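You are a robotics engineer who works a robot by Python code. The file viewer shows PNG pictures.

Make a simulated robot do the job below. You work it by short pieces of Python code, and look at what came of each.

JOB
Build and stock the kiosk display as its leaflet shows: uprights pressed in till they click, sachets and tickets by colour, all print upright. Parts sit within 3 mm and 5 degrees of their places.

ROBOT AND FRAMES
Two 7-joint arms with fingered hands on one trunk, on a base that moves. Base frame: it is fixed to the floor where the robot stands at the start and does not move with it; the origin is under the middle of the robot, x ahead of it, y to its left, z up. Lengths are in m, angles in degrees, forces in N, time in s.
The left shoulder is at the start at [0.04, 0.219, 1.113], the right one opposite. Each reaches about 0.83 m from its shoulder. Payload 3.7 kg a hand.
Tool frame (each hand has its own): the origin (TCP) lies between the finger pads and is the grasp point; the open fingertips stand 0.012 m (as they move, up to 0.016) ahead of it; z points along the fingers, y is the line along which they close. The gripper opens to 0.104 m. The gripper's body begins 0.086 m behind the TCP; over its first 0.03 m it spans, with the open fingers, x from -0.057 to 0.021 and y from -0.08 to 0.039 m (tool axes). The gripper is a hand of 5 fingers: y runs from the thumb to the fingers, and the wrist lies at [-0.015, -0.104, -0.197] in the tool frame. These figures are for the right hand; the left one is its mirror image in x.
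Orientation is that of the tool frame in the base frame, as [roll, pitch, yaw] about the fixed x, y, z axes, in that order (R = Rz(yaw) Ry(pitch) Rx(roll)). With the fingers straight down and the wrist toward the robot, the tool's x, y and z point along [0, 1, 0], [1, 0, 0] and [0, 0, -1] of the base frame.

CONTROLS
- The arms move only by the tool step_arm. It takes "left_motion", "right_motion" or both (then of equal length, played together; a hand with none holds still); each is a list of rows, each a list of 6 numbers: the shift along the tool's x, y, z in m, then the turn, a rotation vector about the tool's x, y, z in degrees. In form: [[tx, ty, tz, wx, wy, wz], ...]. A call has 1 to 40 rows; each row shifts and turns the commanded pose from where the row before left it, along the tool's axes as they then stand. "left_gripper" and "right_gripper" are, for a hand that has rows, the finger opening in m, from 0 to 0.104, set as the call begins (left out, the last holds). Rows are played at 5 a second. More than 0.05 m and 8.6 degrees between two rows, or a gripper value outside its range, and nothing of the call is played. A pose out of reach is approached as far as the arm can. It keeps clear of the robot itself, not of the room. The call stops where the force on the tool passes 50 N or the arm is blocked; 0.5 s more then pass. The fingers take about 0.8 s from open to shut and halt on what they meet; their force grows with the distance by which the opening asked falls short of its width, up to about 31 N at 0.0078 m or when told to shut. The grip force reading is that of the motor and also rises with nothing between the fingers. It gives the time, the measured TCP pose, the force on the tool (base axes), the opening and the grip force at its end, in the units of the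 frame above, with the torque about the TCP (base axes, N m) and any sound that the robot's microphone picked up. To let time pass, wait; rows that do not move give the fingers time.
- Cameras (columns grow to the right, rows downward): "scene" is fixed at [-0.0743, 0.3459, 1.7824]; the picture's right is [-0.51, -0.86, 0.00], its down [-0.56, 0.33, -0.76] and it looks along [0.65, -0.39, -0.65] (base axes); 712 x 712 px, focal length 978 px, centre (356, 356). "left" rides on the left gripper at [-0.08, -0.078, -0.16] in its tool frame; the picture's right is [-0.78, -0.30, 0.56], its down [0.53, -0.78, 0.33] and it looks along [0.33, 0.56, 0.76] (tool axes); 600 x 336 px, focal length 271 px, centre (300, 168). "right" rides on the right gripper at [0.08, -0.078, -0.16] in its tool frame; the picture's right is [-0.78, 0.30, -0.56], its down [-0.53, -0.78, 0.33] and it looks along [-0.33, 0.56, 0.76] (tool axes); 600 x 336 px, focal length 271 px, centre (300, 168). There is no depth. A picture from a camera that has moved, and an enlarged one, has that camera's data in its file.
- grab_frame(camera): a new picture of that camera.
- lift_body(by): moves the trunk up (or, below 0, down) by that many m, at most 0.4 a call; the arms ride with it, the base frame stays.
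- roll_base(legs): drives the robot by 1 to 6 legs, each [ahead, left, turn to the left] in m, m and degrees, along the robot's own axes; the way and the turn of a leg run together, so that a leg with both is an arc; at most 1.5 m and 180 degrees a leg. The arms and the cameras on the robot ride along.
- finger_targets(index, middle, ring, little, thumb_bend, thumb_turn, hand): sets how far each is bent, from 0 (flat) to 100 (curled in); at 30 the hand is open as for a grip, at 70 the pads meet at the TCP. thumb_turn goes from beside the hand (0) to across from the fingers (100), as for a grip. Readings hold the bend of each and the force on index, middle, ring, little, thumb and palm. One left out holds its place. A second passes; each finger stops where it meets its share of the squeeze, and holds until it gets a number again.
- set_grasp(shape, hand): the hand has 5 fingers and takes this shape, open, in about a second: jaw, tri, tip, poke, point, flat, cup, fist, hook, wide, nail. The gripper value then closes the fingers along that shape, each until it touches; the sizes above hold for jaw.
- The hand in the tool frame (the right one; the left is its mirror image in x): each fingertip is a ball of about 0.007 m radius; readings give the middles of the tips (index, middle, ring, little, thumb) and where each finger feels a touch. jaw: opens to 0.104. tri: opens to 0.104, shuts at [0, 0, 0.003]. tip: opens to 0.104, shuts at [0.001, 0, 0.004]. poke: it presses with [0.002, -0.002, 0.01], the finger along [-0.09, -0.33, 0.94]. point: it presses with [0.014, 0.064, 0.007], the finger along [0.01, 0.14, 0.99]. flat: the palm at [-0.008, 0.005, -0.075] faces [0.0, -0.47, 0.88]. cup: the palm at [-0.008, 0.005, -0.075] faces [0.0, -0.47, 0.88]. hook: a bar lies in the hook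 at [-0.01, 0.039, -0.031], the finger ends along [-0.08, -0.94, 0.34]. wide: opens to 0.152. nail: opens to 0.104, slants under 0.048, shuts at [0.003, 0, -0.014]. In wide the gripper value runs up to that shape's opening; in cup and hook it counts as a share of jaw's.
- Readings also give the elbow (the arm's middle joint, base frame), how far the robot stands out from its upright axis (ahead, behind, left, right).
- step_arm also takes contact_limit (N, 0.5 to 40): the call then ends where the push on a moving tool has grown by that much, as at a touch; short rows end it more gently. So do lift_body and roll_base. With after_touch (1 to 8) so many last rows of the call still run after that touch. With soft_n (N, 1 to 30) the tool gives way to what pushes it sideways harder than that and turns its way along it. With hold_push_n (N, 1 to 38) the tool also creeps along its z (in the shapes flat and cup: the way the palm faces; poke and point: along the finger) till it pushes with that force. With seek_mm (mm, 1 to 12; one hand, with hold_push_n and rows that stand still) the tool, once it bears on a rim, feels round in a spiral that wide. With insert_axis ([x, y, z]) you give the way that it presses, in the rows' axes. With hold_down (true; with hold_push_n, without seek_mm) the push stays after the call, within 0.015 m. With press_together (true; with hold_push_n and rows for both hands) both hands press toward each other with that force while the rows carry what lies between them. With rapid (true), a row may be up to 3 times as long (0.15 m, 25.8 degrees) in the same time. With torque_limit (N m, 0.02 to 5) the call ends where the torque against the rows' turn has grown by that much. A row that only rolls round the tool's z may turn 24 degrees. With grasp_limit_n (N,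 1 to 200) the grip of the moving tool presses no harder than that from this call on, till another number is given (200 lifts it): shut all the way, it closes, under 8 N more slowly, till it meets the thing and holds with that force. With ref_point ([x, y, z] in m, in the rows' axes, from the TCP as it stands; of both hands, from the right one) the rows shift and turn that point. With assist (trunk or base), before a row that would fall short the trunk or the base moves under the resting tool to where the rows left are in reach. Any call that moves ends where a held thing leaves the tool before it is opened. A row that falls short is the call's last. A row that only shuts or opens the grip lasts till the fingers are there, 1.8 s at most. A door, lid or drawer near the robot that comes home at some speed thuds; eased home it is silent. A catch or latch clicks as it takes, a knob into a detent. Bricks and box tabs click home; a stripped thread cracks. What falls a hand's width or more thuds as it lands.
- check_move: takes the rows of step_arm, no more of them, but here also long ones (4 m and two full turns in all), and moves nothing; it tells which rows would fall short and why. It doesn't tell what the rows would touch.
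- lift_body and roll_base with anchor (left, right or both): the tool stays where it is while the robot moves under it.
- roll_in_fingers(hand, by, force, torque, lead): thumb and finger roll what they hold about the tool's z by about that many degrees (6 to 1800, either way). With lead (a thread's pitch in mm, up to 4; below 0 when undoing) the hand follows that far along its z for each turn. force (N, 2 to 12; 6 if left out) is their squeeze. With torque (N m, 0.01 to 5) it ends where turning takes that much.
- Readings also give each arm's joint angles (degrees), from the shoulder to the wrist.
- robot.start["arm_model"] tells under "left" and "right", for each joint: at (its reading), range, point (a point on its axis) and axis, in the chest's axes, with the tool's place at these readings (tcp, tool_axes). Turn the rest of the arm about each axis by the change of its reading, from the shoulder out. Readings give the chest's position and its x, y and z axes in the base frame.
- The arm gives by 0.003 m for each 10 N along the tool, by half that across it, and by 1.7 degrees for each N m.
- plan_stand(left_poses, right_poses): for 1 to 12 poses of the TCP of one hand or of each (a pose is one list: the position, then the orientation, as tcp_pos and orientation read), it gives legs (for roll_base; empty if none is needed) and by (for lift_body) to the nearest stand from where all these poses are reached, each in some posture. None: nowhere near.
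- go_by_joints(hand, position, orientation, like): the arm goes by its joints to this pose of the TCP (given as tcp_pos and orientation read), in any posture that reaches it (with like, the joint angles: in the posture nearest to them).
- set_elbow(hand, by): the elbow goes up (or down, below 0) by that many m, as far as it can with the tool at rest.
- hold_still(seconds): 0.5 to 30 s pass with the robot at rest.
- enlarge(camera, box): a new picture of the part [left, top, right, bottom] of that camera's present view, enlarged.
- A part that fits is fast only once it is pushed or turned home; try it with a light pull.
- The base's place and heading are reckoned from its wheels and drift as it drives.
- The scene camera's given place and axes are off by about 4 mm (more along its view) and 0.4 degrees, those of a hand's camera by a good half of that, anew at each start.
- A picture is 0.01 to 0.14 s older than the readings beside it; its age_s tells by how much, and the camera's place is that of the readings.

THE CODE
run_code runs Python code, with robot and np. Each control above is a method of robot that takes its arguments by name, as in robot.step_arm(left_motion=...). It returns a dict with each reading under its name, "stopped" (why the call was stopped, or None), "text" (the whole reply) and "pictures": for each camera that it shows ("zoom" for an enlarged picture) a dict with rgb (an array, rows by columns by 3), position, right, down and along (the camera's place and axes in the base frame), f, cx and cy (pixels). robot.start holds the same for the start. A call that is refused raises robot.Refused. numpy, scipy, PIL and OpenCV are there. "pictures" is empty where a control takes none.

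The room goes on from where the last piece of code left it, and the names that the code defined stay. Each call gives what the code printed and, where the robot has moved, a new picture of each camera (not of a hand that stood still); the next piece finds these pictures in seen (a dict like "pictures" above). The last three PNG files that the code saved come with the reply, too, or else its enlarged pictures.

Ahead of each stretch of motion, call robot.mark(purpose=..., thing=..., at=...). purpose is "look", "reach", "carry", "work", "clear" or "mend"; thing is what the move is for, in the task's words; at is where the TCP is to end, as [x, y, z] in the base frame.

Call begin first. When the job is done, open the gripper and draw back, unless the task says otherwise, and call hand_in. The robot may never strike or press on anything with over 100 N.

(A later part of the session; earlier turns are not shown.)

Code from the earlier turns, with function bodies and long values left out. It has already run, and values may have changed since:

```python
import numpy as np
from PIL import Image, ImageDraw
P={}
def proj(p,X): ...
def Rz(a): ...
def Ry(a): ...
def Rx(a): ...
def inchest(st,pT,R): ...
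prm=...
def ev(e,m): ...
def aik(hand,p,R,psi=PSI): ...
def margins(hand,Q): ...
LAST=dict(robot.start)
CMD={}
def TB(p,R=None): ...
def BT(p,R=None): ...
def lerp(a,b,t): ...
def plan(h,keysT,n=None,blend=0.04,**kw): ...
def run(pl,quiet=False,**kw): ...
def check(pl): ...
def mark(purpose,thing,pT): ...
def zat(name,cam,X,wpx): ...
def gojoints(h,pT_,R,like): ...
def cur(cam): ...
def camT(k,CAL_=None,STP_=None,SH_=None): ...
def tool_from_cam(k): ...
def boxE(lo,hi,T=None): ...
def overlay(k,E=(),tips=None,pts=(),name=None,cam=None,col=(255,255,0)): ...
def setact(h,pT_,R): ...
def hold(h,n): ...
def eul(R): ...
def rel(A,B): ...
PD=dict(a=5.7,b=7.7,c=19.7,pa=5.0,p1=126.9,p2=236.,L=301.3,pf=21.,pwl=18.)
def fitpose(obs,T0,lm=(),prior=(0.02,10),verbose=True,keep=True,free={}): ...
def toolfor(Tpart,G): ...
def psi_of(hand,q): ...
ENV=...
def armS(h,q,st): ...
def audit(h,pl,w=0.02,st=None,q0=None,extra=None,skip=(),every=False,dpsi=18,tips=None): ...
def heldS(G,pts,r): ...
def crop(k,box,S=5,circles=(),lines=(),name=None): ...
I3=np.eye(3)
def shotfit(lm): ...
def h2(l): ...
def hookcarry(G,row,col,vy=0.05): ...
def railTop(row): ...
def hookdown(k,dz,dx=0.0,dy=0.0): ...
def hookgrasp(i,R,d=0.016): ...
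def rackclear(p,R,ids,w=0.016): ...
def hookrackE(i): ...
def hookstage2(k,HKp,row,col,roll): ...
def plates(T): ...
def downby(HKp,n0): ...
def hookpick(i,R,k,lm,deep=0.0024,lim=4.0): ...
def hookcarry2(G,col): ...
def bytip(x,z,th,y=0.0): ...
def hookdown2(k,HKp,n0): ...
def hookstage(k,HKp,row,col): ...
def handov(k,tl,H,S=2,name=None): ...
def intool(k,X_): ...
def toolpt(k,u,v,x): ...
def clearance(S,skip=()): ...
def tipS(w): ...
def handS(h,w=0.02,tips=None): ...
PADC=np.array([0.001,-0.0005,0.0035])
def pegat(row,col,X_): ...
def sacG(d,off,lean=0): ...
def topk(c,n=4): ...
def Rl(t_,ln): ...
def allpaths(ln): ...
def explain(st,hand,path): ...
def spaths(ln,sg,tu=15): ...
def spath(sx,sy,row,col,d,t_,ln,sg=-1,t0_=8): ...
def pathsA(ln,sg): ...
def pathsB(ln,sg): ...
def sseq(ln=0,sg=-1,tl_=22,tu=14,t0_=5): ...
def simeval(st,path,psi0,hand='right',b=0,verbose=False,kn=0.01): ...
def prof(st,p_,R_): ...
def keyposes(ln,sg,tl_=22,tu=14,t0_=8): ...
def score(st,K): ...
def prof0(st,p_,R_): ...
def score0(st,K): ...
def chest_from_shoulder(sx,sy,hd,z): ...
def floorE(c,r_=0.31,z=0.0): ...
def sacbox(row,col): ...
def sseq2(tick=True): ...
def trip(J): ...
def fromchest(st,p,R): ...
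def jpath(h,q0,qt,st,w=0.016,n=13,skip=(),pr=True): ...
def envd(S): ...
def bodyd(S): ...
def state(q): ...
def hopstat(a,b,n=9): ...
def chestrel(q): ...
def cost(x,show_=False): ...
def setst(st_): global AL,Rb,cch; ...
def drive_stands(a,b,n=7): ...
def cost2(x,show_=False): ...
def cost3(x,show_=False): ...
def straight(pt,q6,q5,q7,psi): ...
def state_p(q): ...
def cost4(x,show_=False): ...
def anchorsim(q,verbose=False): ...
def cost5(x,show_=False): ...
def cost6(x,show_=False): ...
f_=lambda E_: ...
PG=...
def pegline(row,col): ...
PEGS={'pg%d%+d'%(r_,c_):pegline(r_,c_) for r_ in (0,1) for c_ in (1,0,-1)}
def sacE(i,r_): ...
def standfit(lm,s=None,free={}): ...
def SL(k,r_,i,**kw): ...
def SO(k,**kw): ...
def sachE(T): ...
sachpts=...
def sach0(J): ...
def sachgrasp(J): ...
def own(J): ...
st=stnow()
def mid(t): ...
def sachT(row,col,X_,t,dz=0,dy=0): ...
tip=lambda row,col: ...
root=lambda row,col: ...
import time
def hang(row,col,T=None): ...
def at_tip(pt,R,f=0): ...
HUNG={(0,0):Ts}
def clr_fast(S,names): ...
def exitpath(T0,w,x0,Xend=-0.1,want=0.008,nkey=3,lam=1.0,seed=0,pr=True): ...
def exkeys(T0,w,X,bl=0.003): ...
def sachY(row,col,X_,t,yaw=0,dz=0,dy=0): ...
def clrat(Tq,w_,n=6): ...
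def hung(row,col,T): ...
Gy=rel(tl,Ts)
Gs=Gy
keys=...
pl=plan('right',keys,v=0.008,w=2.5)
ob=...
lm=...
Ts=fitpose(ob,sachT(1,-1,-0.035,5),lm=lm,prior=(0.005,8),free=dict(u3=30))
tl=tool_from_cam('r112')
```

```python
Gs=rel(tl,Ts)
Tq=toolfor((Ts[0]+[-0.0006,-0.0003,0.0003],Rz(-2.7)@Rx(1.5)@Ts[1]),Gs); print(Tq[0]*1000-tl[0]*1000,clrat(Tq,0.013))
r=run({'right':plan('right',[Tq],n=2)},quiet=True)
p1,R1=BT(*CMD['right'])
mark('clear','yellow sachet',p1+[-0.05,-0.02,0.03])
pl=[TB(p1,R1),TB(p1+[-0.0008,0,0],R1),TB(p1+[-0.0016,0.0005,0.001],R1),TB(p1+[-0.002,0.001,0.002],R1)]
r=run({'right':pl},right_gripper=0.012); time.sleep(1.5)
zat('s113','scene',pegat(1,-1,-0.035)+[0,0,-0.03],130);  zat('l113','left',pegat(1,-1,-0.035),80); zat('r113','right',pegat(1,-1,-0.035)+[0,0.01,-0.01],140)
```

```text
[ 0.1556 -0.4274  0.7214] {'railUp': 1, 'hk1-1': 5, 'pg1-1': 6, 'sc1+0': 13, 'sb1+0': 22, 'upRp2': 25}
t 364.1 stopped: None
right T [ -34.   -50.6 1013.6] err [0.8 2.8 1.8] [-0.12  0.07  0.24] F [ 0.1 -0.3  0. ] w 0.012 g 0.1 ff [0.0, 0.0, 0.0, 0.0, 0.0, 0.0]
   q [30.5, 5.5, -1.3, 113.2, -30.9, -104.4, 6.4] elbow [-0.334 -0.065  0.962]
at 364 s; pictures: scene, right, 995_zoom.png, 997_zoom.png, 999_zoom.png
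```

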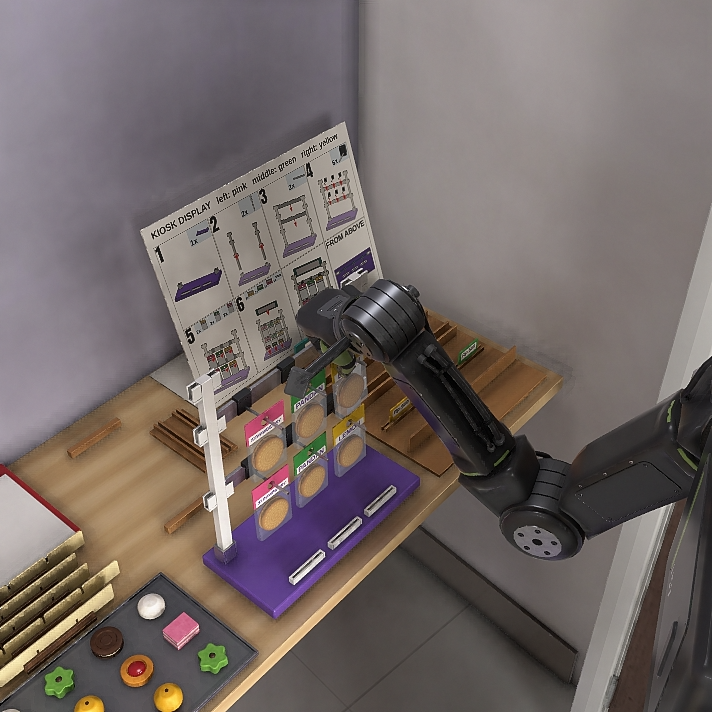

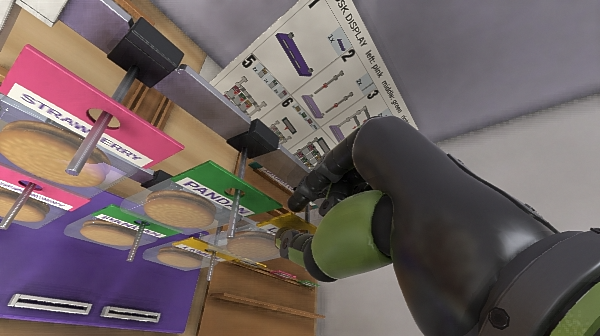

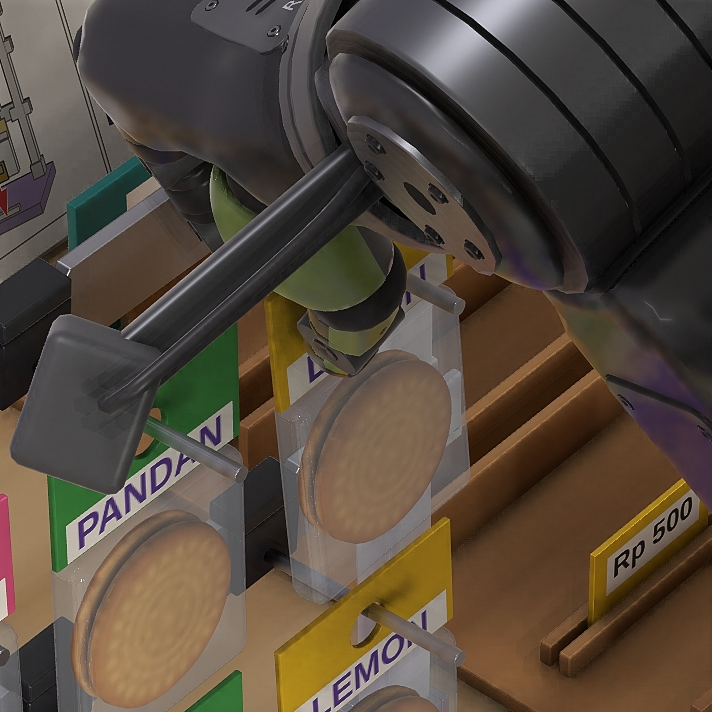

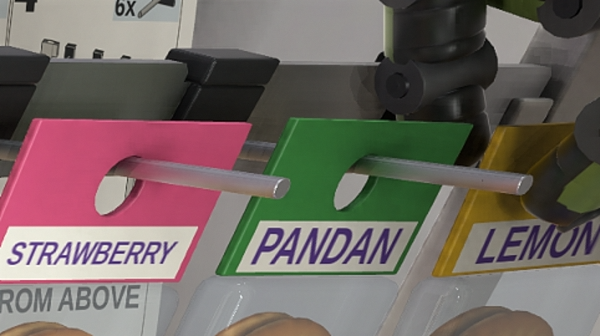

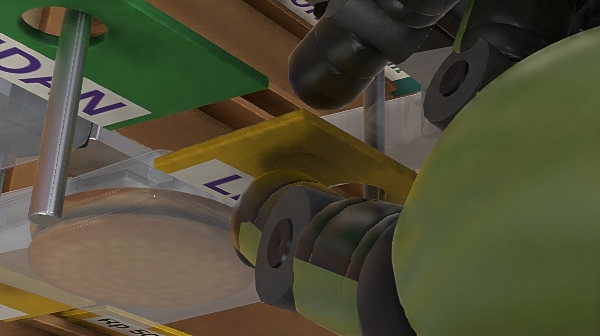

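```python
PD.update(u3=-15.)
ob=SO('r113',TL=(303,117),BL=(154,166),lTL=(215,159),lBL=(168,175))+SO('l113',TL=(508,127),BL=(441,277),lTL=(474,223),lBL=(451,274))+[('l113','-1,u3,-cd',595,264)]+SO('s113',BL=(281,412),lBL=(291,403),lTL=(287,368),BR=(453,276),lBR=(446,282))
lm=[('l113',tip(1,1),283,188),('l113',tip(1,0),526,184),('s113',tip(1,0),242,476),('s113',tip(0,-1),458,658),('r113',tip(1,0),44,219)]
Ts=fitpose(ob,sachT(1,-1,-0.035,0),lm=lm,prior=(0.005,8),free=dict(u3=30))
print('hole - peg line',(Ts[0]-pegat(1,-1,Ts[0][0]))*1000)
tl=tool_from_cam('r113'); setact('right',*tl); FT=np.array(LAST['right_fingertips'])
ix=tl[0]+tl[1]@FT[0]; th=tl[0]+tl[1]@FT[4]; print('index',ix*1000,'in card',Ts[1].T@(ix-Ts[0])*1000,'thumb',Ts[1].T@(th-Ts[0])*1000)
hung(1,-1,Ts)
for k in ('l113','r113','s113'): overlay(k,sachE(Ts)+[pegline(1,-1)])
```

```text
fit p [ -36.8  -69.9 1007. ] eul [-1.15  3.69  0.25] rms 4.3 sd [0.32 0.36 0.33] [0.3  0.44 0.37] {'u3': -24.2}
    ('l113', '-1,u3,-cd', 595, 264) [25.2 -1.1]
    ('s113', [-65.0, 0.6, 1013.5000000000001], 242, 476) [ 0.1 -4.4]
hole - peg line [ 0.      0.7448 -4.2522]
index [ -22.4689  -55.5653 1010.4197] in card [14.1056 14.1439  4.598 ] thumb [-12.3596  18.4191  -0.6843]
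at 364 s; pictures: ov_l113.png, ov_r113.png, ov_s113.png
```

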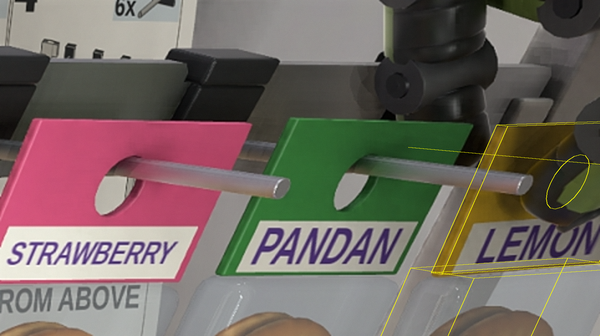

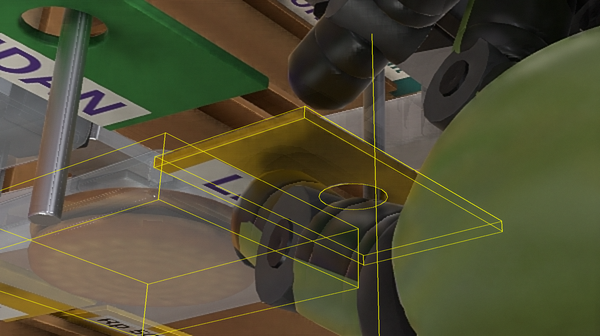

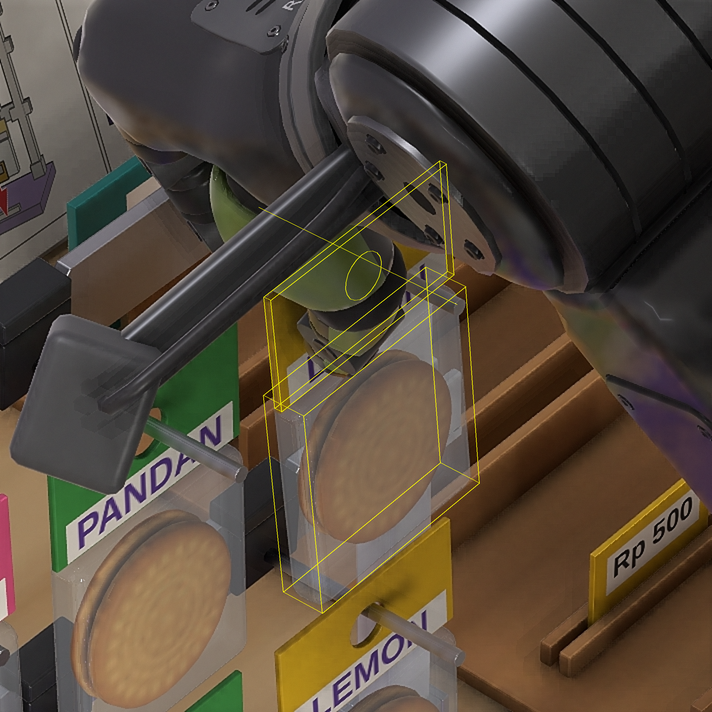

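```python
TK=[dict(nm='yellow ticket',y=-0.23,Y=-0.072,key='tk0'),dict(nm='pink ticket',y=-0.315,Y=0.072,key='tk1'),dict(nm='green ticket',y=-0.40,Y=0.0,key='tk2')]
for T_ in TK:
    for ln in (9,0,-10):
        for t0 in (4,):
            R=Rl(t0,ln); p=np.array([0.001,T_['y'],0.795]); o=[]
            for ps in (-16,-8,0,8):
                q=aik('right',*inchest(st,p,R),np.radians([ps]))[0][0,0]; c=clearance(armS('right',q,st)); o.append((ps,int(q[1]),round(margins('right',q)),round(c['door']*1000),round(c['wall']*1000)))
            print(T_['nm'],ln,o,clrat((p,R),0.016,4))
for T_ in TK:
    for ln in (9,0,-10):
        for t in (10,14,18):
            R=Rz(-5)@Rl(t,ln); p=np.array([-0.092,T_['Y'],0.805]); q=aik('right',*inchest(st,p,R),np.radians([14]))[0][0,0]
            print(T_['nm'],ln,t,q.astype(int),clrat((p,R),0.012,3),clrat((p+[0,0,0.012],R),0.002,2))
k=cur('left'); print([proj(camT(k),np.array([-0.092,y,0.79])) for y in (0.072,0,-0.072)], camT(k)['position']); Image.fromarray(P[k]['rgb']).save('a.png')
```

```text
yellow ticket 9 [(-16, 14, 37, 109, 155), (-8, 17, 41, 95, 155), (0, 21, 45, 81, 155), (8, 25, 49, 66, 155)] {'tk0': 4, 'rack': 12, 'table': 18, 'bar': 20}
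yellow ticket 0 [(-16, 11, 34, 129, 186), (-8, 15, 38, 114, 186), (0, 19, 42, 100, 185), (8, 23, 47, 77, 185)] {'tk0': 4, 'rack': 12, 'table': 18, 'bar': 21}
yellow ticket -10 [(-16, 7, 31, 152, 220), (-8, 12, 35, 137, 220), (0, 16, 40, 115, 220), (8, 21, 44, 90, 220)] {'tk0': 4, 'rack': 12, 'table': 18, 'bar': 20}
pink ticket 9 [(-16, 24, 47, 55, 70), (-8, 26, 49, 44, 70), (0, 29, 52, 31, 70), (8, 33, 55, 18, 70)] {'tk1': 4, 'rack': 12, 'table': 18, 'bar': 20}
pink ticket 0 [(-16, 20, 43, 74, 101), (-8, 23, 46, 61, 101), (0, 26, 50, 48, 101), (8, 30, 53, 35, 100)] {'tk1': 4, 'rack': 12, 'table': 18, 'bar': 21}
pink ticket -10 [(-16, 16, 39, 96, 135), (-8, 19, 43, 82, 135), (0, 23, 47, 69, 135), (8, 27, 51, 55, 135)] {'tk1': 4, 'rack': 12, 'table': 18, 'bar': 20}
green ticket 9 [(-16, 37, 42, 11, -15), (-8, 39, 42, 2, -15), (0, 41, 42, -8, -15), (8, 43, 42, -18, -15)] {'tk2': 4, 'wall': 9, 'rack': 12, 'table': 18}
green ticket 0 [(-16, 31, 53, 25, 16), (-8, 34, 53, 14, 16), (0, 36, 53, 2, 16), (8, 39, 53, -9, 15)] {'tk2': 4, 'rack': 12, 'table': 18, 'bar': 21}
green ticket -10 [(-16, 26, 50, 45, 50), (-8, 29, 52, 33, 50), (0, 32, 55, 20, 50), (8, 35, 58, 7, 50)] {'tk2': 4, 'rack': 12, 'table': 18, 'bar': 20}
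yellow ticket 9 10 [ -8  14   9 112   5 -58  25] {'base': 2, 'pg0-1': 5, 'sb0-1': 15} {'pg0-1': -1, 'base': 15}
yellow ticket 9 14 [-10  13   9 112   2 -52  26] {'base': 1, 'pg0-1': 9, 'sb0-1': 18} {'pg0-1': 4, 'base': 14}
yellow ticket 9 18 [-13  12   8 112   0 -47  28] {'base': 0, 'pg0-1': 13, 'sb0-1': 21} {'pg0-1': 10, 'base': 14}
yellow ticket 0 10 [ -6  13   4 112  -6 -64  28] {'base': 2, 'pg0-1': 3, 'sb0-1': 15} {'pg0-1': 1, 'base': 15}
yellow ticket 0 14 [ -8  13   4 112  -9 -59  30] {'base': 1, 'pg0-1': 9, 'sb0-1': 18} {'pg0-1': 6, 'base': 14}
yellow ticket 0 18 [-10  12   3 112 -14 -53  33] {'base': 0, 'pg0-1': 15, 'sb0-1': 20} {'pg0-1': 11, 'base': 14}
yellow ticket -10 10 [ -3  12  -1 110 -18 -70  29] {'base': 2, 'pg0-1': 3, 'sb0-1': 14} {'pg0-1': -1, 'base': 15}
yellow ticket -10 14 [ -5  12  -1 111 -22 -66  32] {'base': 1, 'pg0-1': 9, 'sb0-1': 17} {'pg0-1': 4, 'base': 14}
yellow ticket -10 18 [ -7  12  -2 111 -26 -61  36] {'base': 0, 'pg0-1': 14, 'sb0-1': 19} {'pg0-1': 10, 'base': 14}
pink ticket 9 10 [  2   9 -13 106 -15 -65  45] {'base': 2, 'pg0+1': 5, 'pg0+0': 15} {'pg0+1': -1, 'pg0+0': 10}
pink ticket 9 14 [  0   9 -14 106 -19 -61  48] {'base': 1, 'pg0+1': 9, 'sb0+1': 19} {'pg0+1': 4, 'pg0+0': 14}
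pink ticket 9 18 [ -1   9 -15 106 -24 -57  51] {'base': 0, 'pg0+1': 14, 'sb0+1': 22} {'pg0+1': 10, 'base': 14}
pink ticket 0 10 [  6   7 -17 103 -23 -73  44] {'base': 2, 'pg0+1': 3, 'sb0+1': 16} {'pg0+1': 2, 'base': 15}
pink ticket 0 14 [  4   7 -18 104 -27 -69  47] {'base': 1, 'pg0+1': 9, 'sb0+1': 19} {'pg0+1': 6, 'base': 14}
pink ticket 0 18 [  2   7 -19 104 -32 -65  50] {'base': 0, 'pg0+1': 15, 'sb0+1': 21} {'pg0+1': 12, 'base': 14}
pink ticket -10 10 [  9   4 -21  99 -31 -79  43] {'base': 2, 'pg0+1': 3, 'sb0+1': 15} {'pg0+1': -1, 'base': 15}
pink ticket -10 14 [  7   4 -22  99 -36 -76  45] {'base': 1, 'pg0+1': 9, 'sb0+1': 18} {'pg0+1': 5, 'base': 14}
pink ticket -10 18 [  6   4 -23  99 -40 -73  49] {'base': 0, 'pg0+1': 14, 'sb0+1': 20} {'pg0+1': 10, 'base': 14}
green ticket 9 10 [ -3  12  -2 110  -6 -62  36] {'base': 2, 'pg0+0': 5, 'pg0-1': 15} {'pg0+0': -1, 'pg0-1': 10}
green ticket 9 14 [ -5  12  -3 111  -9 -57  38] {'base': 1, 'pg0+0': 9, 'pg0-1': 19} {'pg0+0': 4, 'pg0-1': 13}
green ticket 9 18 [ -7  11  -3 111 -14 -52  41] {'base': 0, 'pg0+0': 14, 'pg0-1': 23} {'pg0+0': 10, 'base': 14}
green ticket 0 10 [  0  11  -7 109 -15 -69  37] {'base': 2, 'pg0+0': 3, 'sb0+0': 18} {'pg0+0': 1, 'base': 15}
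green ticket 0 14 [ -2  11  -8 110 -20 -64  40] {'base': 1, 'pg0+0': 9, 'sb0+0': 21} {'pg0+0': 6, 'base': 14}
green ticket 0 18 [ -4  10  -8 110 -24 -60  43] {'base': 0, 'pg0+0': 15, 'sb0+0': 23} {'pg0+0': 11, 'base': 14}
green ticket -10 10 [  3   9 -12 106 -26 -75  36] {'base': 2, 'pg0+0': 3, 'sb0+0': 17} {'pg0+0': -1, 'base': 15}
green ticket -10 14 [  0   9 -13 107 -30 -72  39] {'base': 1, 'pg0+0': 9, 'sb0+0': 20} {'pg0+0': 4, 'base': 14}
green ticket -10 18 [ -1   9 -14 107 -34 -68  43] {'base': 0, 'pg0+0': 14, 'sb0+0': 22} {'pg0+0': 10, 'base': 14}
[array([510.6291, 224.8391]), array([539.4928, 218.8213]), array([566.0114, 213.2924])] [-0.3309  0.5482  1.0761]
at 364 s; pictures: a.png
```

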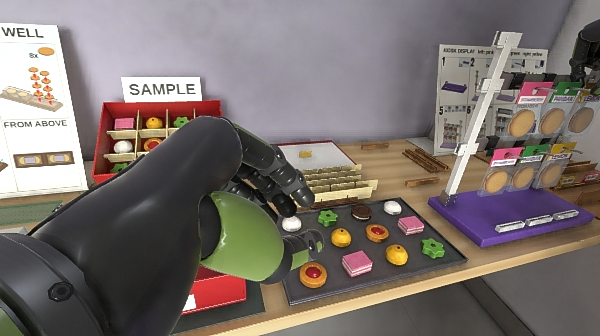

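```python
def slotE(Y0,X0=-92.0,zt=790.3,gi=1.75,go=4.4,li=26.2,lo=28.7,zb=781.7,yaw=0):
    T=(np.array([X0,Y0,0])/1000,Rz(yaw)); f=lambda x,y,z:T[0]+T[1]@np.array([x,y,z])/1000
    E=[]
    for g_,l_ in ((gi,li),(go,lo)):
        c=[f(-g_,-l_,zt),f(-g_,l_,zt),f(g_,l_,zt),f(g_,-l_,zt)]; E+=list(zip(c,c[1:]+c[:1]))
    E+=[(f(-go,-lo,zb),f(-go,lo,zb)),(f(-go,-lo,zb),f(-go,-lo,zt)),(f(-go,lo,zb),f(-go,lo,zt))]
    return E
zat('s114','scene',[-0.092,0,0.79],120)
crop('r84b',(90,60,510,310),2,lines=slotE(0)); crop('r84c',(100,60,480,300),2,lines=slotE(-72)); crop('s114',(0,0,712,712),1,lines=slotE(0)+slotE(72)+slotE(-72))
```

```text
at 364 s; pictures: c_r84b.png, c_r84c.png, c_s114.png
```

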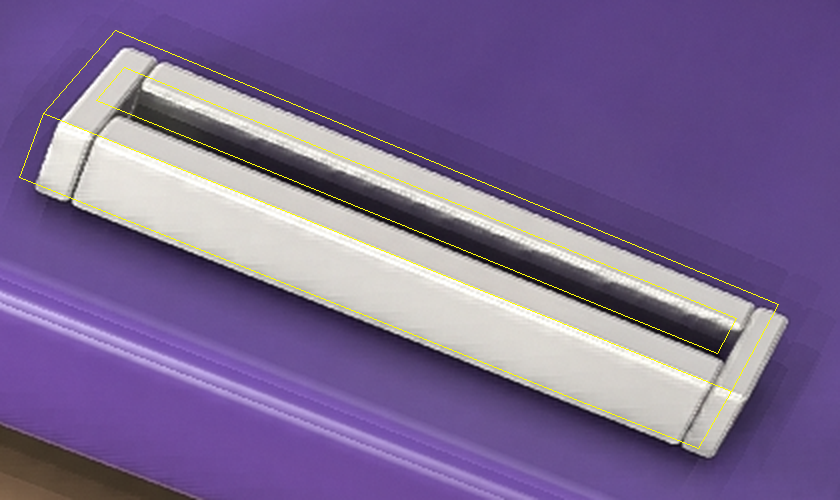

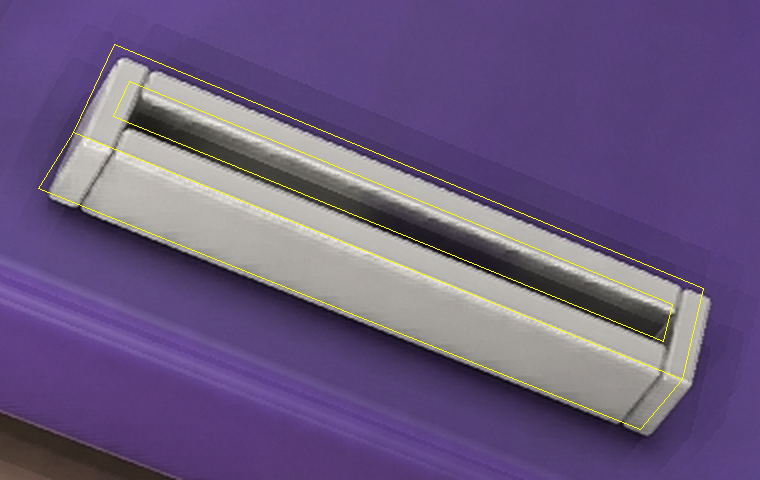

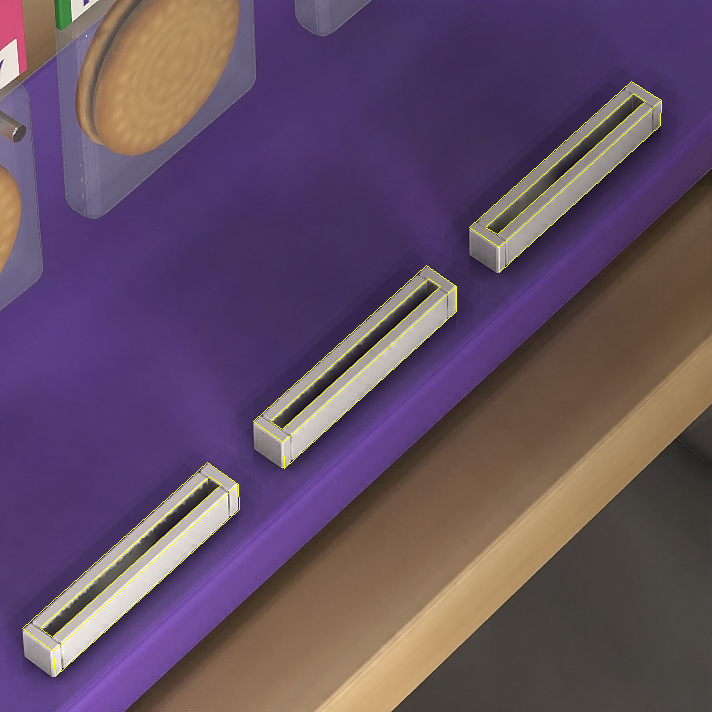

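```python
for k,n in (('r109t1','a'),('r109t2','b')): Image.fromarray(P[k]['rgb']).save(n+'.png')
crop('s111',(400,360,712,640),2)
```

```text
at 364 s; pictures: a.png, b.png, c_s111.png
```

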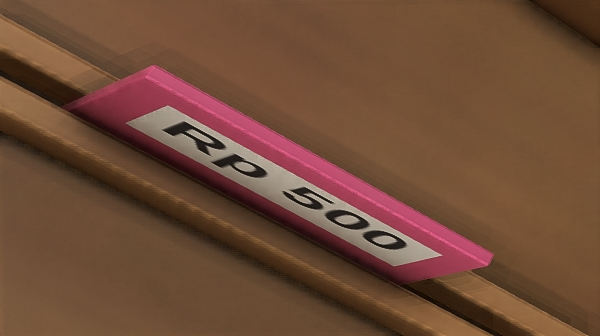

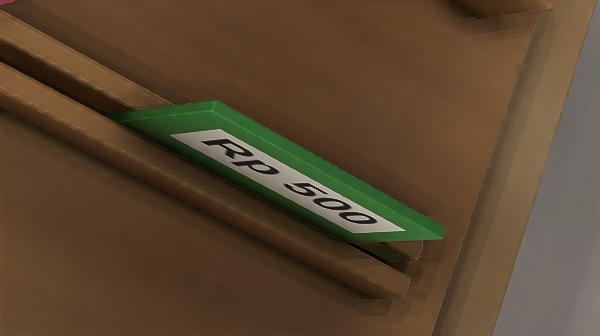

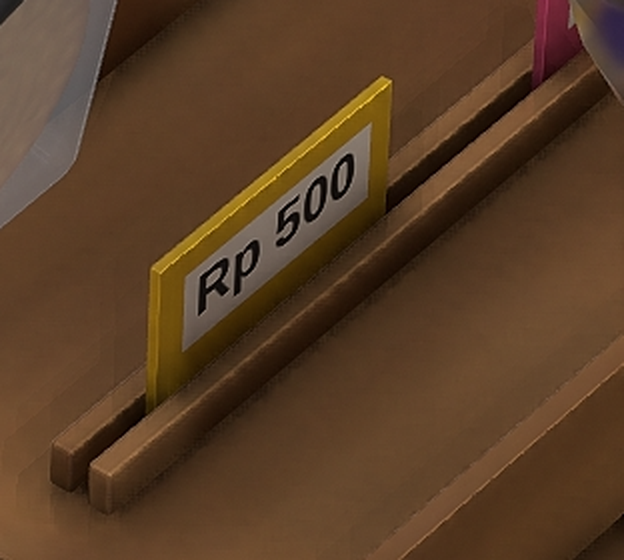

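```python
PD.update(tt=1.0,tw=25.,kw=20.,ku=4.,kd=17.,tH=28.)
TP={'TL':'-tt,tw,0','TR':'-tt,-tw,0','TLb':'tt,tw,0','TRb':'tt,-tw,0','lTL':'-tt,kw,-ku','lTR':'-tt,-kw,-ku','lBL':'-tt,kw,-kd','lBR':'-tt,-kw,-kd','BL':'-tt,tw,-tH','BR':'-tt,-tw,-tH','BLb':'tt,tw,-tH'}
def TO(k,**kw): return [(k,TP[n],*uv) for n,uv in kw.items()]
def tickE(T):
    E=boxE([-PD['tt'],-PD['tw'],-PD['tH']],[PD['tt'],PD['tw'],0],T); c=[T[0]+T[1]@ev(TP[n],PD) for n in ('lTL','lTR','lBR','lBL')]
    return E+list(zip(c,c[1:]+c[:1]))
oy=TO('r85t0',TL=(172,101),TLb=(177,93),TR=(455,227),TRb=(458,218),lTL=(194,124),lBL=(176,152),lTR=(419,224),lBR=(396,249))+TO('s111',TL=(479.5,496),TR=(595.5,401),lTL=(492,499),lBL=(491.5,536.5),lTR=(585.5,421),lBR=(583.5,459))
op=TO('r109t1',TL=(146,77),TLb=(153,66),TR=(490,265),TRb=(494,254),lTL=(169,106),lBL=(126,123),lTR=(443,256),lBR=(392,267))+TO('r85t1',TL=(197,120),TLb=(203,111),TR=(446,231),lTL=(214,140),lBL=(181,158),lTR=(412,228),lBR=(375,243))
og=TO('r109t2',TL=(211,112),TLb=(216,101),TR=(443,238),lTL=(220,129),lBL=(169,136),lTR=(406,230),lBR=(353,233))+TO('s110',TL=(501,630),TR=(635,523),lTL=(515,635),lBL=(512,683),lTR=(623,545),lBR=(617,594))
for T_,ob in zip(TK,(oy,op,og)):
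    sv=dict(PD); T_['T']=fitpose(ob,(np.array([0.001,T_['y'],0.799]),I3),prior=(0.004,4),free=dict(tt=1,tw=1,kw=2,ku=2,kd=2),keep=False); 
print(prm.keys())
```

```text
fit p [   0.6 -231.   798.4] eul [-0.12  1.21 -0.03] rms 0.5 sd [0.84 1.07 1.3 ] [0.59 1.02 0.34] {'tt': 0.8, 'tw': 24.8, 'kw': 20.0, 'ku': 4.5, 'kd': 18.0}
fit p [  -0.3 -316.3  798. ] eul [0.45 1.46 0.22] rms 1.1 sd [1.33 1.33 3.05] [1.19 1.24 0.46] {'tt': 0.9, 'tw': 24.9, 'kw': 20.0, 'ku': 4.3, 'kd': 17.7}
fit p [   1.  -401.6  797.6] eul [0.28 1.49 0.19] rms 0.8 sd [1.01 1.59 1.56] [1.04 0.83 0.51] {'tt': 0.9, 'tw': 25.0, 'kw': 20.1, 'ku': 4.0, 'kd': 17.8}
dict_keys(['bx0', 'bx1', 'by', 'zb', 'sy', 'sox', 'soy', 'zs', 'six', 'siy', 'slx', 'slp', 'slhx', 'slhy', 'zsl', 'u1x', 'u1y', 'u1a', 'u2x', 'u2y', 'u2a', 'L', 'uw', 'zu', 'ut', 'pw', 'p1', 'p2', 'ph', 'r1x', 'r1y', 'r1a', 'r2x', 'r2y', 'r2a', 'RL', 'zr', 'rt', 'nw', 'ka', 'hx', 'hy', 'hp', 'hz', 'hw', 'hd', 'pegx', 'pegz', 'tx', 'ty', 'tp', 'tw', 'tz', 'sx1', 'sx2', 'say', 'sw', 'sz', 'shz', 'hdx', 'hdy', 'hdw', 'hdz', 'RLo', 'rh', 'hdh', 'xL', 'yL', 'lxL', 'lyL', 'xR', 'yR', 'lxR', 'lyR', 'pa', 'pf', 'ua', 'prx', 'prz', 'fbx', 'fbz', 'bbx', 'bbz', 'ylo', 'yup', 'zlo', 'zup', 'sb', 'lw', 'lt', 'ct'])
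at 364 s; pictures: none, as the robot has not moved
```

```python
PD.update(tt=0.95,tw=25.,kw=20.,ku=4.2,kd=17.9,tH=28.)
ENV['base']=([ENV['base'][0][0],ENV['base'][0][1],765],[ENV['base'][1][0],ENV['base'][1][1],781.8]); print(ENV['base'])
for j,Y_ in enumerate((-72,72,0)): ENV['sl%d'%j]=([-96.4,Y_-28.7,781],[-87.6,Y_+28.7,790.3])
ENV['tkrail']=([-6,-450,765],[7,-185,779])
def tkgrasp(T_,ln,t0=4,d=0.008):
    R=Rl(t0,ln); return np.array([0.0008,T_['y']-0.001,0.7985-d])-R@PADC,R
T_=TK[2]; g,Rg=tkgrasp(T_,-10); print(g)
EX=exkeys(tl,0.012,[[-2,1,9,1],[-3,2,22,4],[-22,0,26,9]])
A=(np.array([-0.079,-0.15,1.028]),Rl(18,-13))
pl=plan('right',EX+[(np.array([-0.078,-0.075,1.039]),Rz(-7)@Rl(19,-15),0.02),A],slow_start=0.06,w=5)
qe=audit('right',pl,w=0.012,dpsi=2,every=True)
for dB in ([-0.01,0.01,0.05],[-0.02,0.02,0.07],[0,0,0.04]):
  for ps in (-14,-9):
    B=(g+dB,Rl(5,-10)); qB=aik('right',*inchest(st,*B),np.radians([ps]))[0][0,0]; hs=hopstat(qe,qB); print(dB,ps,jpath('right',qe,qB,st,pr=False),{k:round(v*1000) for k,v in hs.items() if k!='P'})
check({'right':pl})
```

```text
([-104, -144, 765], [24, 144, 781.8])
[ 0.001  -0.4014  0.7941]
0 [-0.035 -0.052  1.015] [  30    5    0  113  -30 -104    6] 5 11
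1 [-0.037 -0.051  1.024] [  30    5   -1  114  -31 -104    6] 5 10
2 [-0.044 -0.051  1.034] [  28    5   -2  118  -32 -103    7] 6 11
3 [-0.062 -0.058  1.037] [  24    6   -2  125  -32 -102    7] 6 13
4 [-0.077 -0.084  1.037] [  20    8    3  131  -24 -102    3] 5 12
5 [-0.079 -0.115  1.033] [ 17  11  11 133 -14 -99   0] 3 10
6 [-0.079 -0.141  1.029] [ 15  13  18 133  -5 -97  -3] 1 10
7 [-0.079 -0.15   1.028] [ 14  14  21 133  -2 -97  -4] 1 10
audit: joint margin (10, 1) end q [ 14  14  21 133  -2 -97  -4] psi 1 {'hand/sc1-1': (1, 0), 'hand/railUp': (7, 0), 'hand/pg1-1': (8, 0), 'hand/hk1-1': (9, 0), 'hand/sc1+0': (13, 0), 'hand/sb1-1': (15, 0)}
[-0.01, 0.01, 0.05] -14 (28, 'upRp2') {'len': 316, 'dev': 29, 'sink': 0, 'env': 29, 'body': 94}
[-0.01, 0.01, 0.05] -9 (27, 'upRp2') {'len': 316, 'dev': 28, 'sink': 0, 'env': 27, 'body': 94}
[-0.02, 0.02, 0.07] -14 (31, 'upRp2') {'len': 293, 'dev': 24, 'sink': 0, 'env': 31, 'body': 94}
[-0.02, 0.02, 0.07] -9 (30, 'upRp2') {'len': 292, 'dev': 23, 'sink': 0, 'env': 31, 'body': 94}
[0, 0, 0.04] -14 (24, 'tk2') {'len': 334, 'dev': 32, 'sink': 0, 'env': 19, 'body': 94}
[0, 0, 0.04] -9 (24, 'tk2') {'len': 333, 'dev': 32, 'sink': 0, 'env': 19, 'body': 94}
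{'right': 8} every row is in reach
at 364 s; pictures: scene
```

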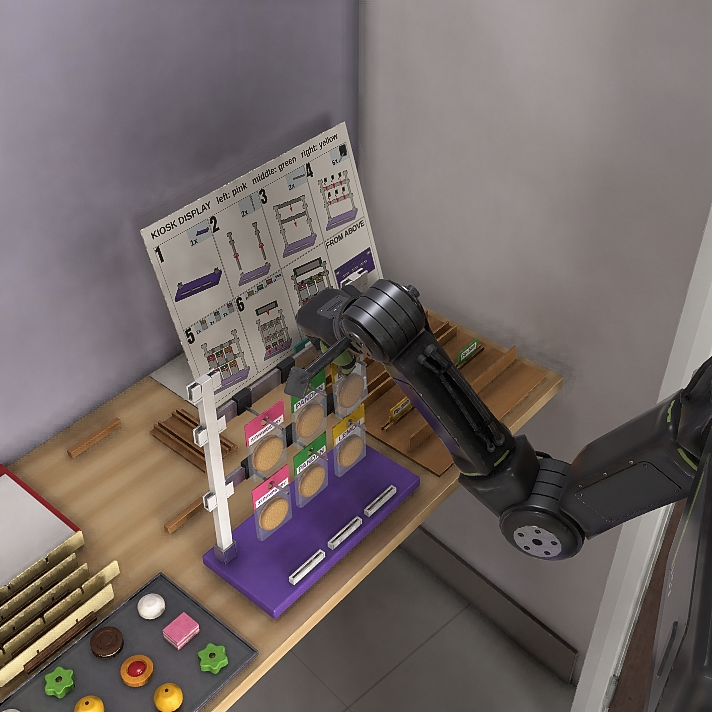

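```python
mark('clear','yellow sachet',A[0])
r=run({'right':pl}); q0=np.array(LAST['right_joint angles']); print(psi_of('right',q0))
B=(g+[-0.004,0.004,0.042],Rl(5,-10)); qB=aik('right',*inchest(st,*B),np.radians([-11]))[0][0,0]; wc=jpath('right',q0,qB,st,pr=False); print(wc)
if wc[0]>=18:
    mark('reach','green ticket',g)
    gojoints('right',*B,qB); print(psi_of('right',LAST['right_joint angles']))
    zat('r115','right',T_['T'][0]+[0,0,-0.008],110); overlay('r115',tickE(T_['T']),tips=LAST['right_fingertips'])
    zat('s115','scene',pegat(1,0,-0.035)+[0,0.0,-0.06],190); overlay('s115',sum([sachE(T) [:12] for T in HUNG.values()],[]))
    zat('s115b','scene',T_['T'][0],90); overlay('s115b',tickE(T_['T']))
```

```text
t 366.8 stopped: None
right T [ -78.3 -151.1 1027.5] err [ 0.7 -1.1 -0.5] [-0.16 -0.14  0.18] F [-0.2 -1.3  0. ] w 0.0123 g 0.0 ff [0.0, 0.0, 0.1, 0.0, 0.0, 0.0]
   q [13.8, 16.5, 20.0, 133.9, -1.8, -97.1, -1.7] elbow [-0.395 -0.158  0.933]
3.266404221862026
(25, 'upRp2')
t 369.2 stopped: None
right T [  -2.8 -398.6  835. ] err [ 0.1 -1.2 -1.1] [ 0.06 -0.02  0.05] F [0.9 0.  0.9] w 0.0123 g 0.1 ff [0.1, 0.1, 0.1, 0.0, 0.0, 0.0]
   q [17.2, 28.9, 48.4, 71.9, 20.9, -64.5, -37.2] elbow [-0.369 -0.223  0.971]
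-8.932463315593218
at 369 s; pictures: scene, right, ov_r115.png, ov_s115.png, ov_s115b.png
```

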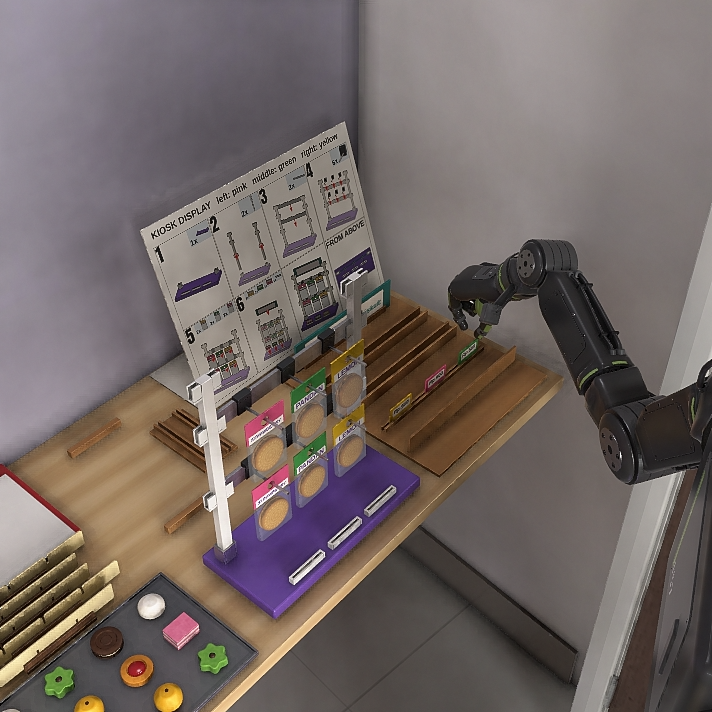

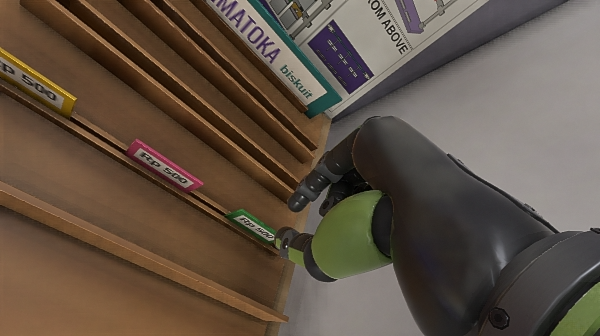

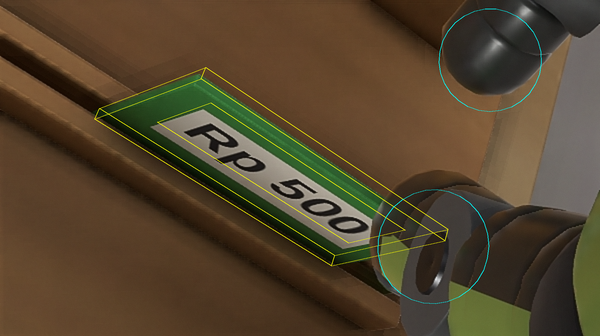

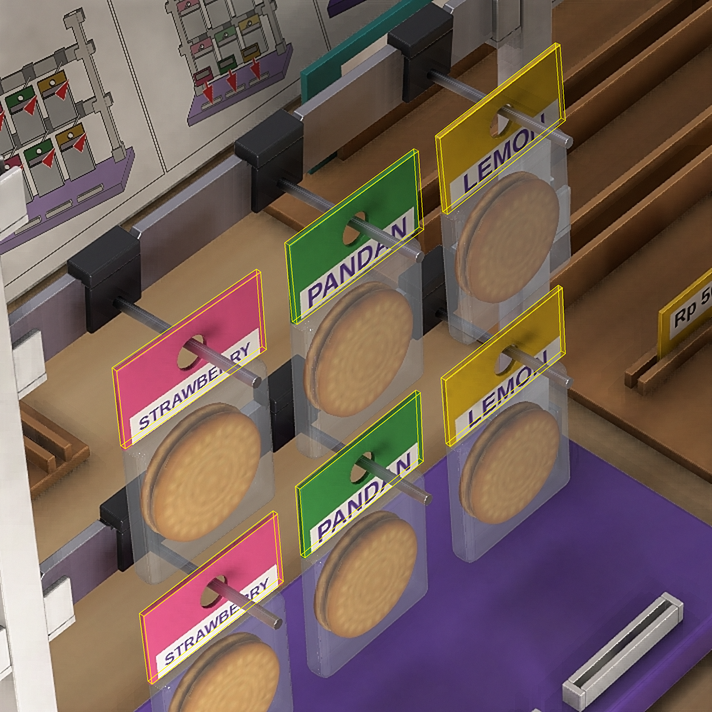

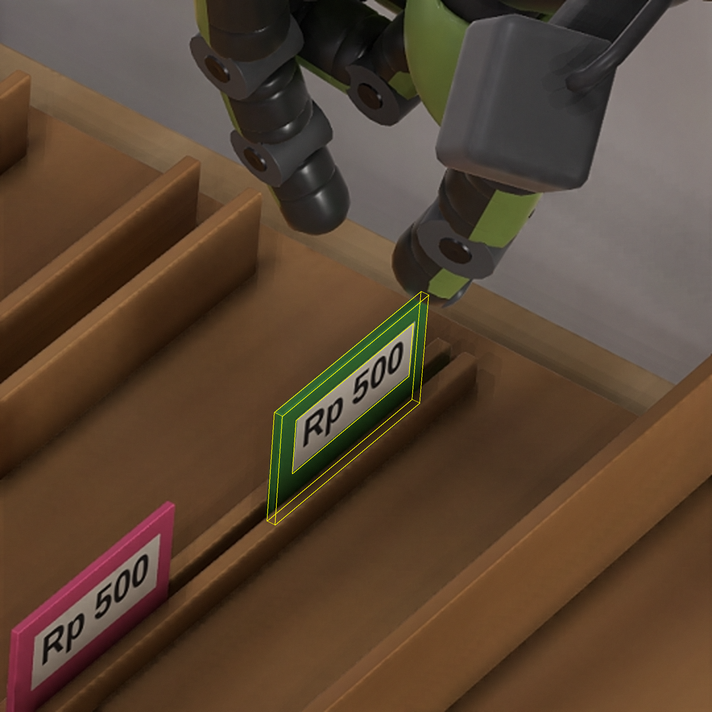

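```python
ob=TO('r115',TL=(199,86),TLb=(204,76),lTL=(204,109),lBL=(151,126),lBR=(343,246))+TO('s115b',TL=(281,416),TR=(429,296),lTL=(296,420),lBL=(293,473),lTR=(413,325),lBR=(409,376))
Tk=fitpose(ob,T_['T'],prior=(0.002,1.5))
tl=tool_from_cam('r115'); setact('right',*tl); print(tl[0]*1000)
g1=Tk[0]+[0.0,0,-0.008]-Rg@np.array([0.001,-0.0015,0.0035]); print(g1*1000)
pl=plan('right',[(g1+[0,0,0.02],Rg,0.01),(g1,Rg)],slow_end=0.04); print(len(pl)); audit('right',pl,w=0.0125,dpsi=3)
mark('reach','green ticket',g1)
r=run({'right':pl},quiet=True)
r=run({'right':hold('right',5)},right_gripper=0.0,grasp_limit_n=4)
zat('r116','right',Tk[0]+[0,0.005,-0.01],110); zat('s116','scene',Tk[0],90)
```

```text
fit p [   1.2 -402.1  797.2] eul [0.84 1.01 0.34] rms 1.2 sd [0.63 0.95 0.96] [0.33 0.61 0.3 ] {}
[  -2.7922 -399.2117  835.1157]
[   2.4393 -402.4496  792.932 ]
4
audit: joint margin (53, 0) end q [ 18  29  47  61  21 -56 -40] psi -9 {'hand/tk2': (1, 2), 'hand/tkrail': (3, 3), 'hand/rack': (10, 3), 'hand/table': (16, 3), 'hand/slot1': (20, 3), 'hand/bar': (21, 3)}
t 372.8 stopped: None
right T [   2.8 -400.   794.1] err [0.4 2.5 1.2] [ 0.07 -0.14 -0.11] F [-0.3 -0.3  1.2] w 0.0 g 3.9 ff [4.2, 0.1, 0.0, 0.1, 3.9, 0.1]
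   q [17.9, 29.0, 47.4, 63.1, 21.6, -57.1, -39.7] elbow [-0.364 -0.222  0.972]
right_touch [[0.0014, -0.0001, 0.0043], None, None, None, [0.0001, -0.0021, 0.0038]]
at 373 s; pictures: scene, right, 1018_zoom.png, 1020_zoom.png
```

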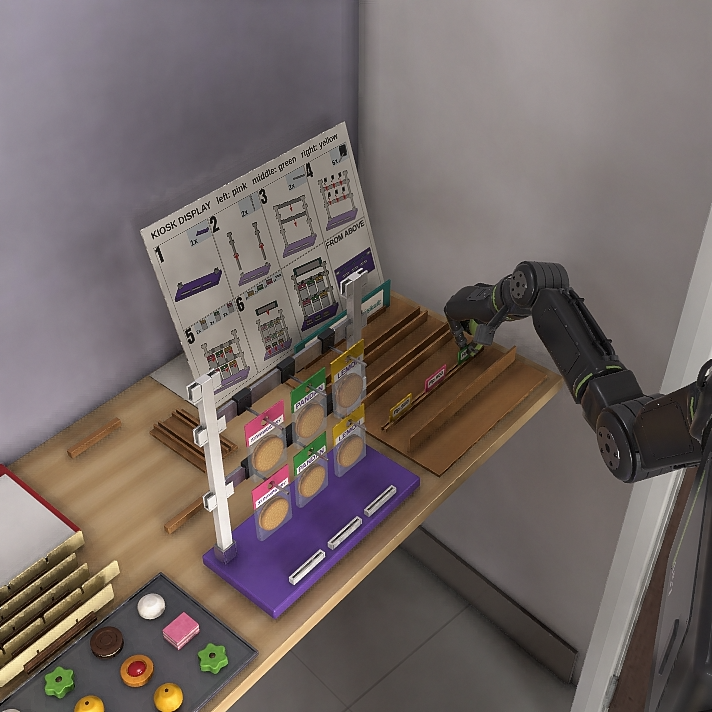

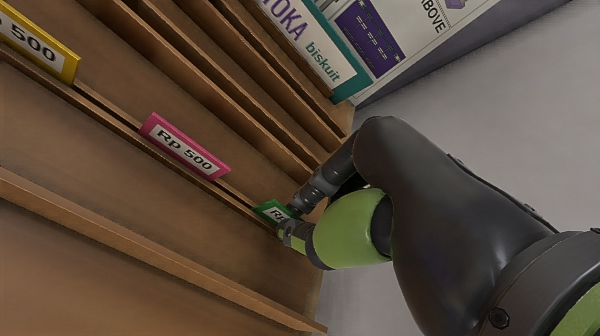

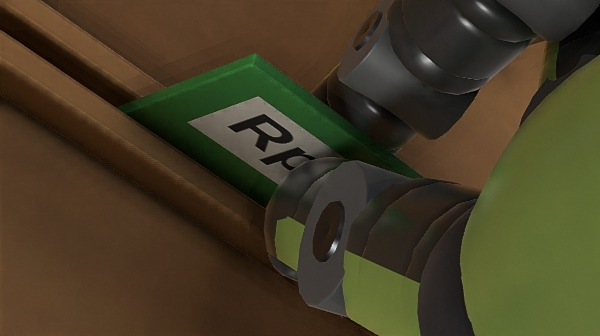

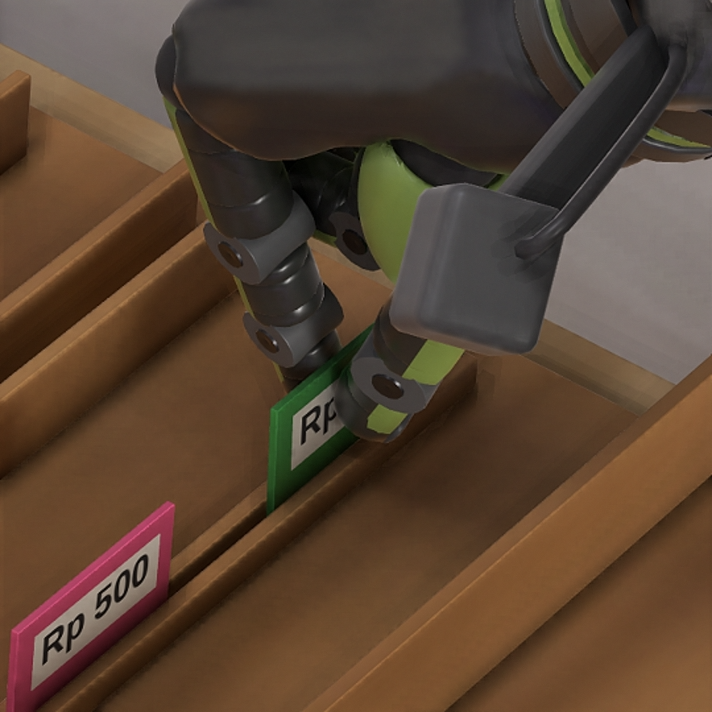

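```python
ob=TO('r116',TL=(252,65),TLb=(256,54),lTL=(258,96),lBL=(188,122))+TO('s116',TL=(277,411),lTL=(293,418),lBL=(291,471))
Tk=fitpose(ob,Tk,prior=(0.002,3))
tl=tool_from_cam('r116'); padc=Tk[1].T@(tl[0]+tl[1]@PADC-Tk[0]); print(tl[0]*1000,'pad in ticket',padc*1000)
ENV.pop('tk2',None)
tkpts=[[x,y,z] for x in (-1,1) for y in (-25,-12,0,12,25) for z in (0,-14,-28)]
Rrel=(Rz(-5)@Rl(4,-10)).T
Gn=(np.array([0.001,-0.001,0.0035])-Rrel@np.array([0,padc[1],padc[2]]),Rrel); HSs=heldS(Gn,tkpts,0.0)
def tickT(Y_,zfoot,t,dx=0,dy=0,yaw=0,roll=0):
    R=Rz(yaw)@Ry(-t)@Rx(roll); return (np.array([-0.092+dx,Y_+dy,zfoot])+R@[0,0,PD['tH']/1000],R)
Tp=toolfor(tickT(0,0.7963,11),Gn); print(Tp[0],eul(Tp[1]))
p0,R0=BT(*CMD['right']); Rm=Rz(-3)@Rl(16,-10)
keys=[(p0+[0,0,0.045],R0,0.02),([-0.06,-0.29,0.846],lerp((p0,R0),(p0,Rm),0.6)[1],0.05),([-0.112,-0.16,0.838],Rm,0.05),([-0.112,-0.03,0.83],Tp[1],0.025),Tp]
pl=plan('right',keys,slow_end=0.05,slow_start=0.04); print(len(pl))
audit('right',pl,w=0.002,extra=HSs,dpsi=3,every=True,skip=('tkrail','rack','table'))
check({'right':pl})
```

```text
fit p [   1.9 -402.4  797.3] eul [ 0.37  3.58 -1.63] rms 0.6 sd [1.   1.16 1.2 ] [0.68 0.87 2.  ] {}
[   1.406  -400.71    794.3619] pad in ticket [-0.3706  1.9925 -6.636 ]
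[-0.0961  0.0016  0.821 ] [164.86   8.71  82.49]
17
0 [ 0.002 -0.402  0.797] [ 18  29  47  61  21 -57 -39] -9 53
1 [ 0.002 -0.402  0.81 ] [ 18  29  47  64  21 -59 -38] -9 53
2 [-0.002 -0.395  0.836] [ 17  29  47  70  20 -64 -36] -8 51
3 [-0.019 -0.364  0.841] [ 13  23  47  82  18 -66 -32] -9 46
4 [-0.036 -0.333  0.843] [ 10  17  47  92  16 -66 -30] -9 40
5 [-0.053 -0.301  0.844] [  7  11  47 100  14 -66 -27] -11 34
6 [-0.068 -0.268  0.844] [  4   5  45 107  11 -65 -25] -12 29
7 [-0.082 -0.235  0.843] [  2   0  43 112   7 -64 -24] -15 23
8 [-0.095 -0.201  0.841] [  0  -6  40 116   3 -61 -22] -18 17
9 [-0.106 -0.167  0.838] [  0 -12  37 119  -2 -59 -21] -22 11
10 [-0.111 -0.131  0.836] [  0 -17  33 120  -8 -56 -19] -26 5
11 [-0.112 -0.096  0.834] [  0 -23  30 120 -15 -53 -17] -32 0
12 [-0.112 -0.06   0.832] [  0 -28  27 118 -23 -51 -14] -37 -5
13 [-0.109 -0.027  0.828] [  1 -32  25 115 -30 -48 -11] -40 -9
14 [-0.101 -0.009  0.824] [  3 -33  24 112 -34 -46  -8] -42 -10
15 [-0.097 -0.001  0.822] [  3 -33  23 111 -36 -46  -6] -42 -10
16 [-0.096  0.002  0.821] [  3 -32  22 110 -36 -46  -5] -41 -10
audit: joint margin (-10, 14) end q [  3 -32  22 110 -36 -46  -5] psi -41 {'held/sl2': (6, 16), 'hand/pg0+0': (10, 16), 'held/sl0': (12, 14), 'held/base': (14, 16), 'hand/sl2': (19, 16), 'held/sl1': (19, 16)}
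{'right': 17} every row is in reach
at 373 s; pictures: scene
```

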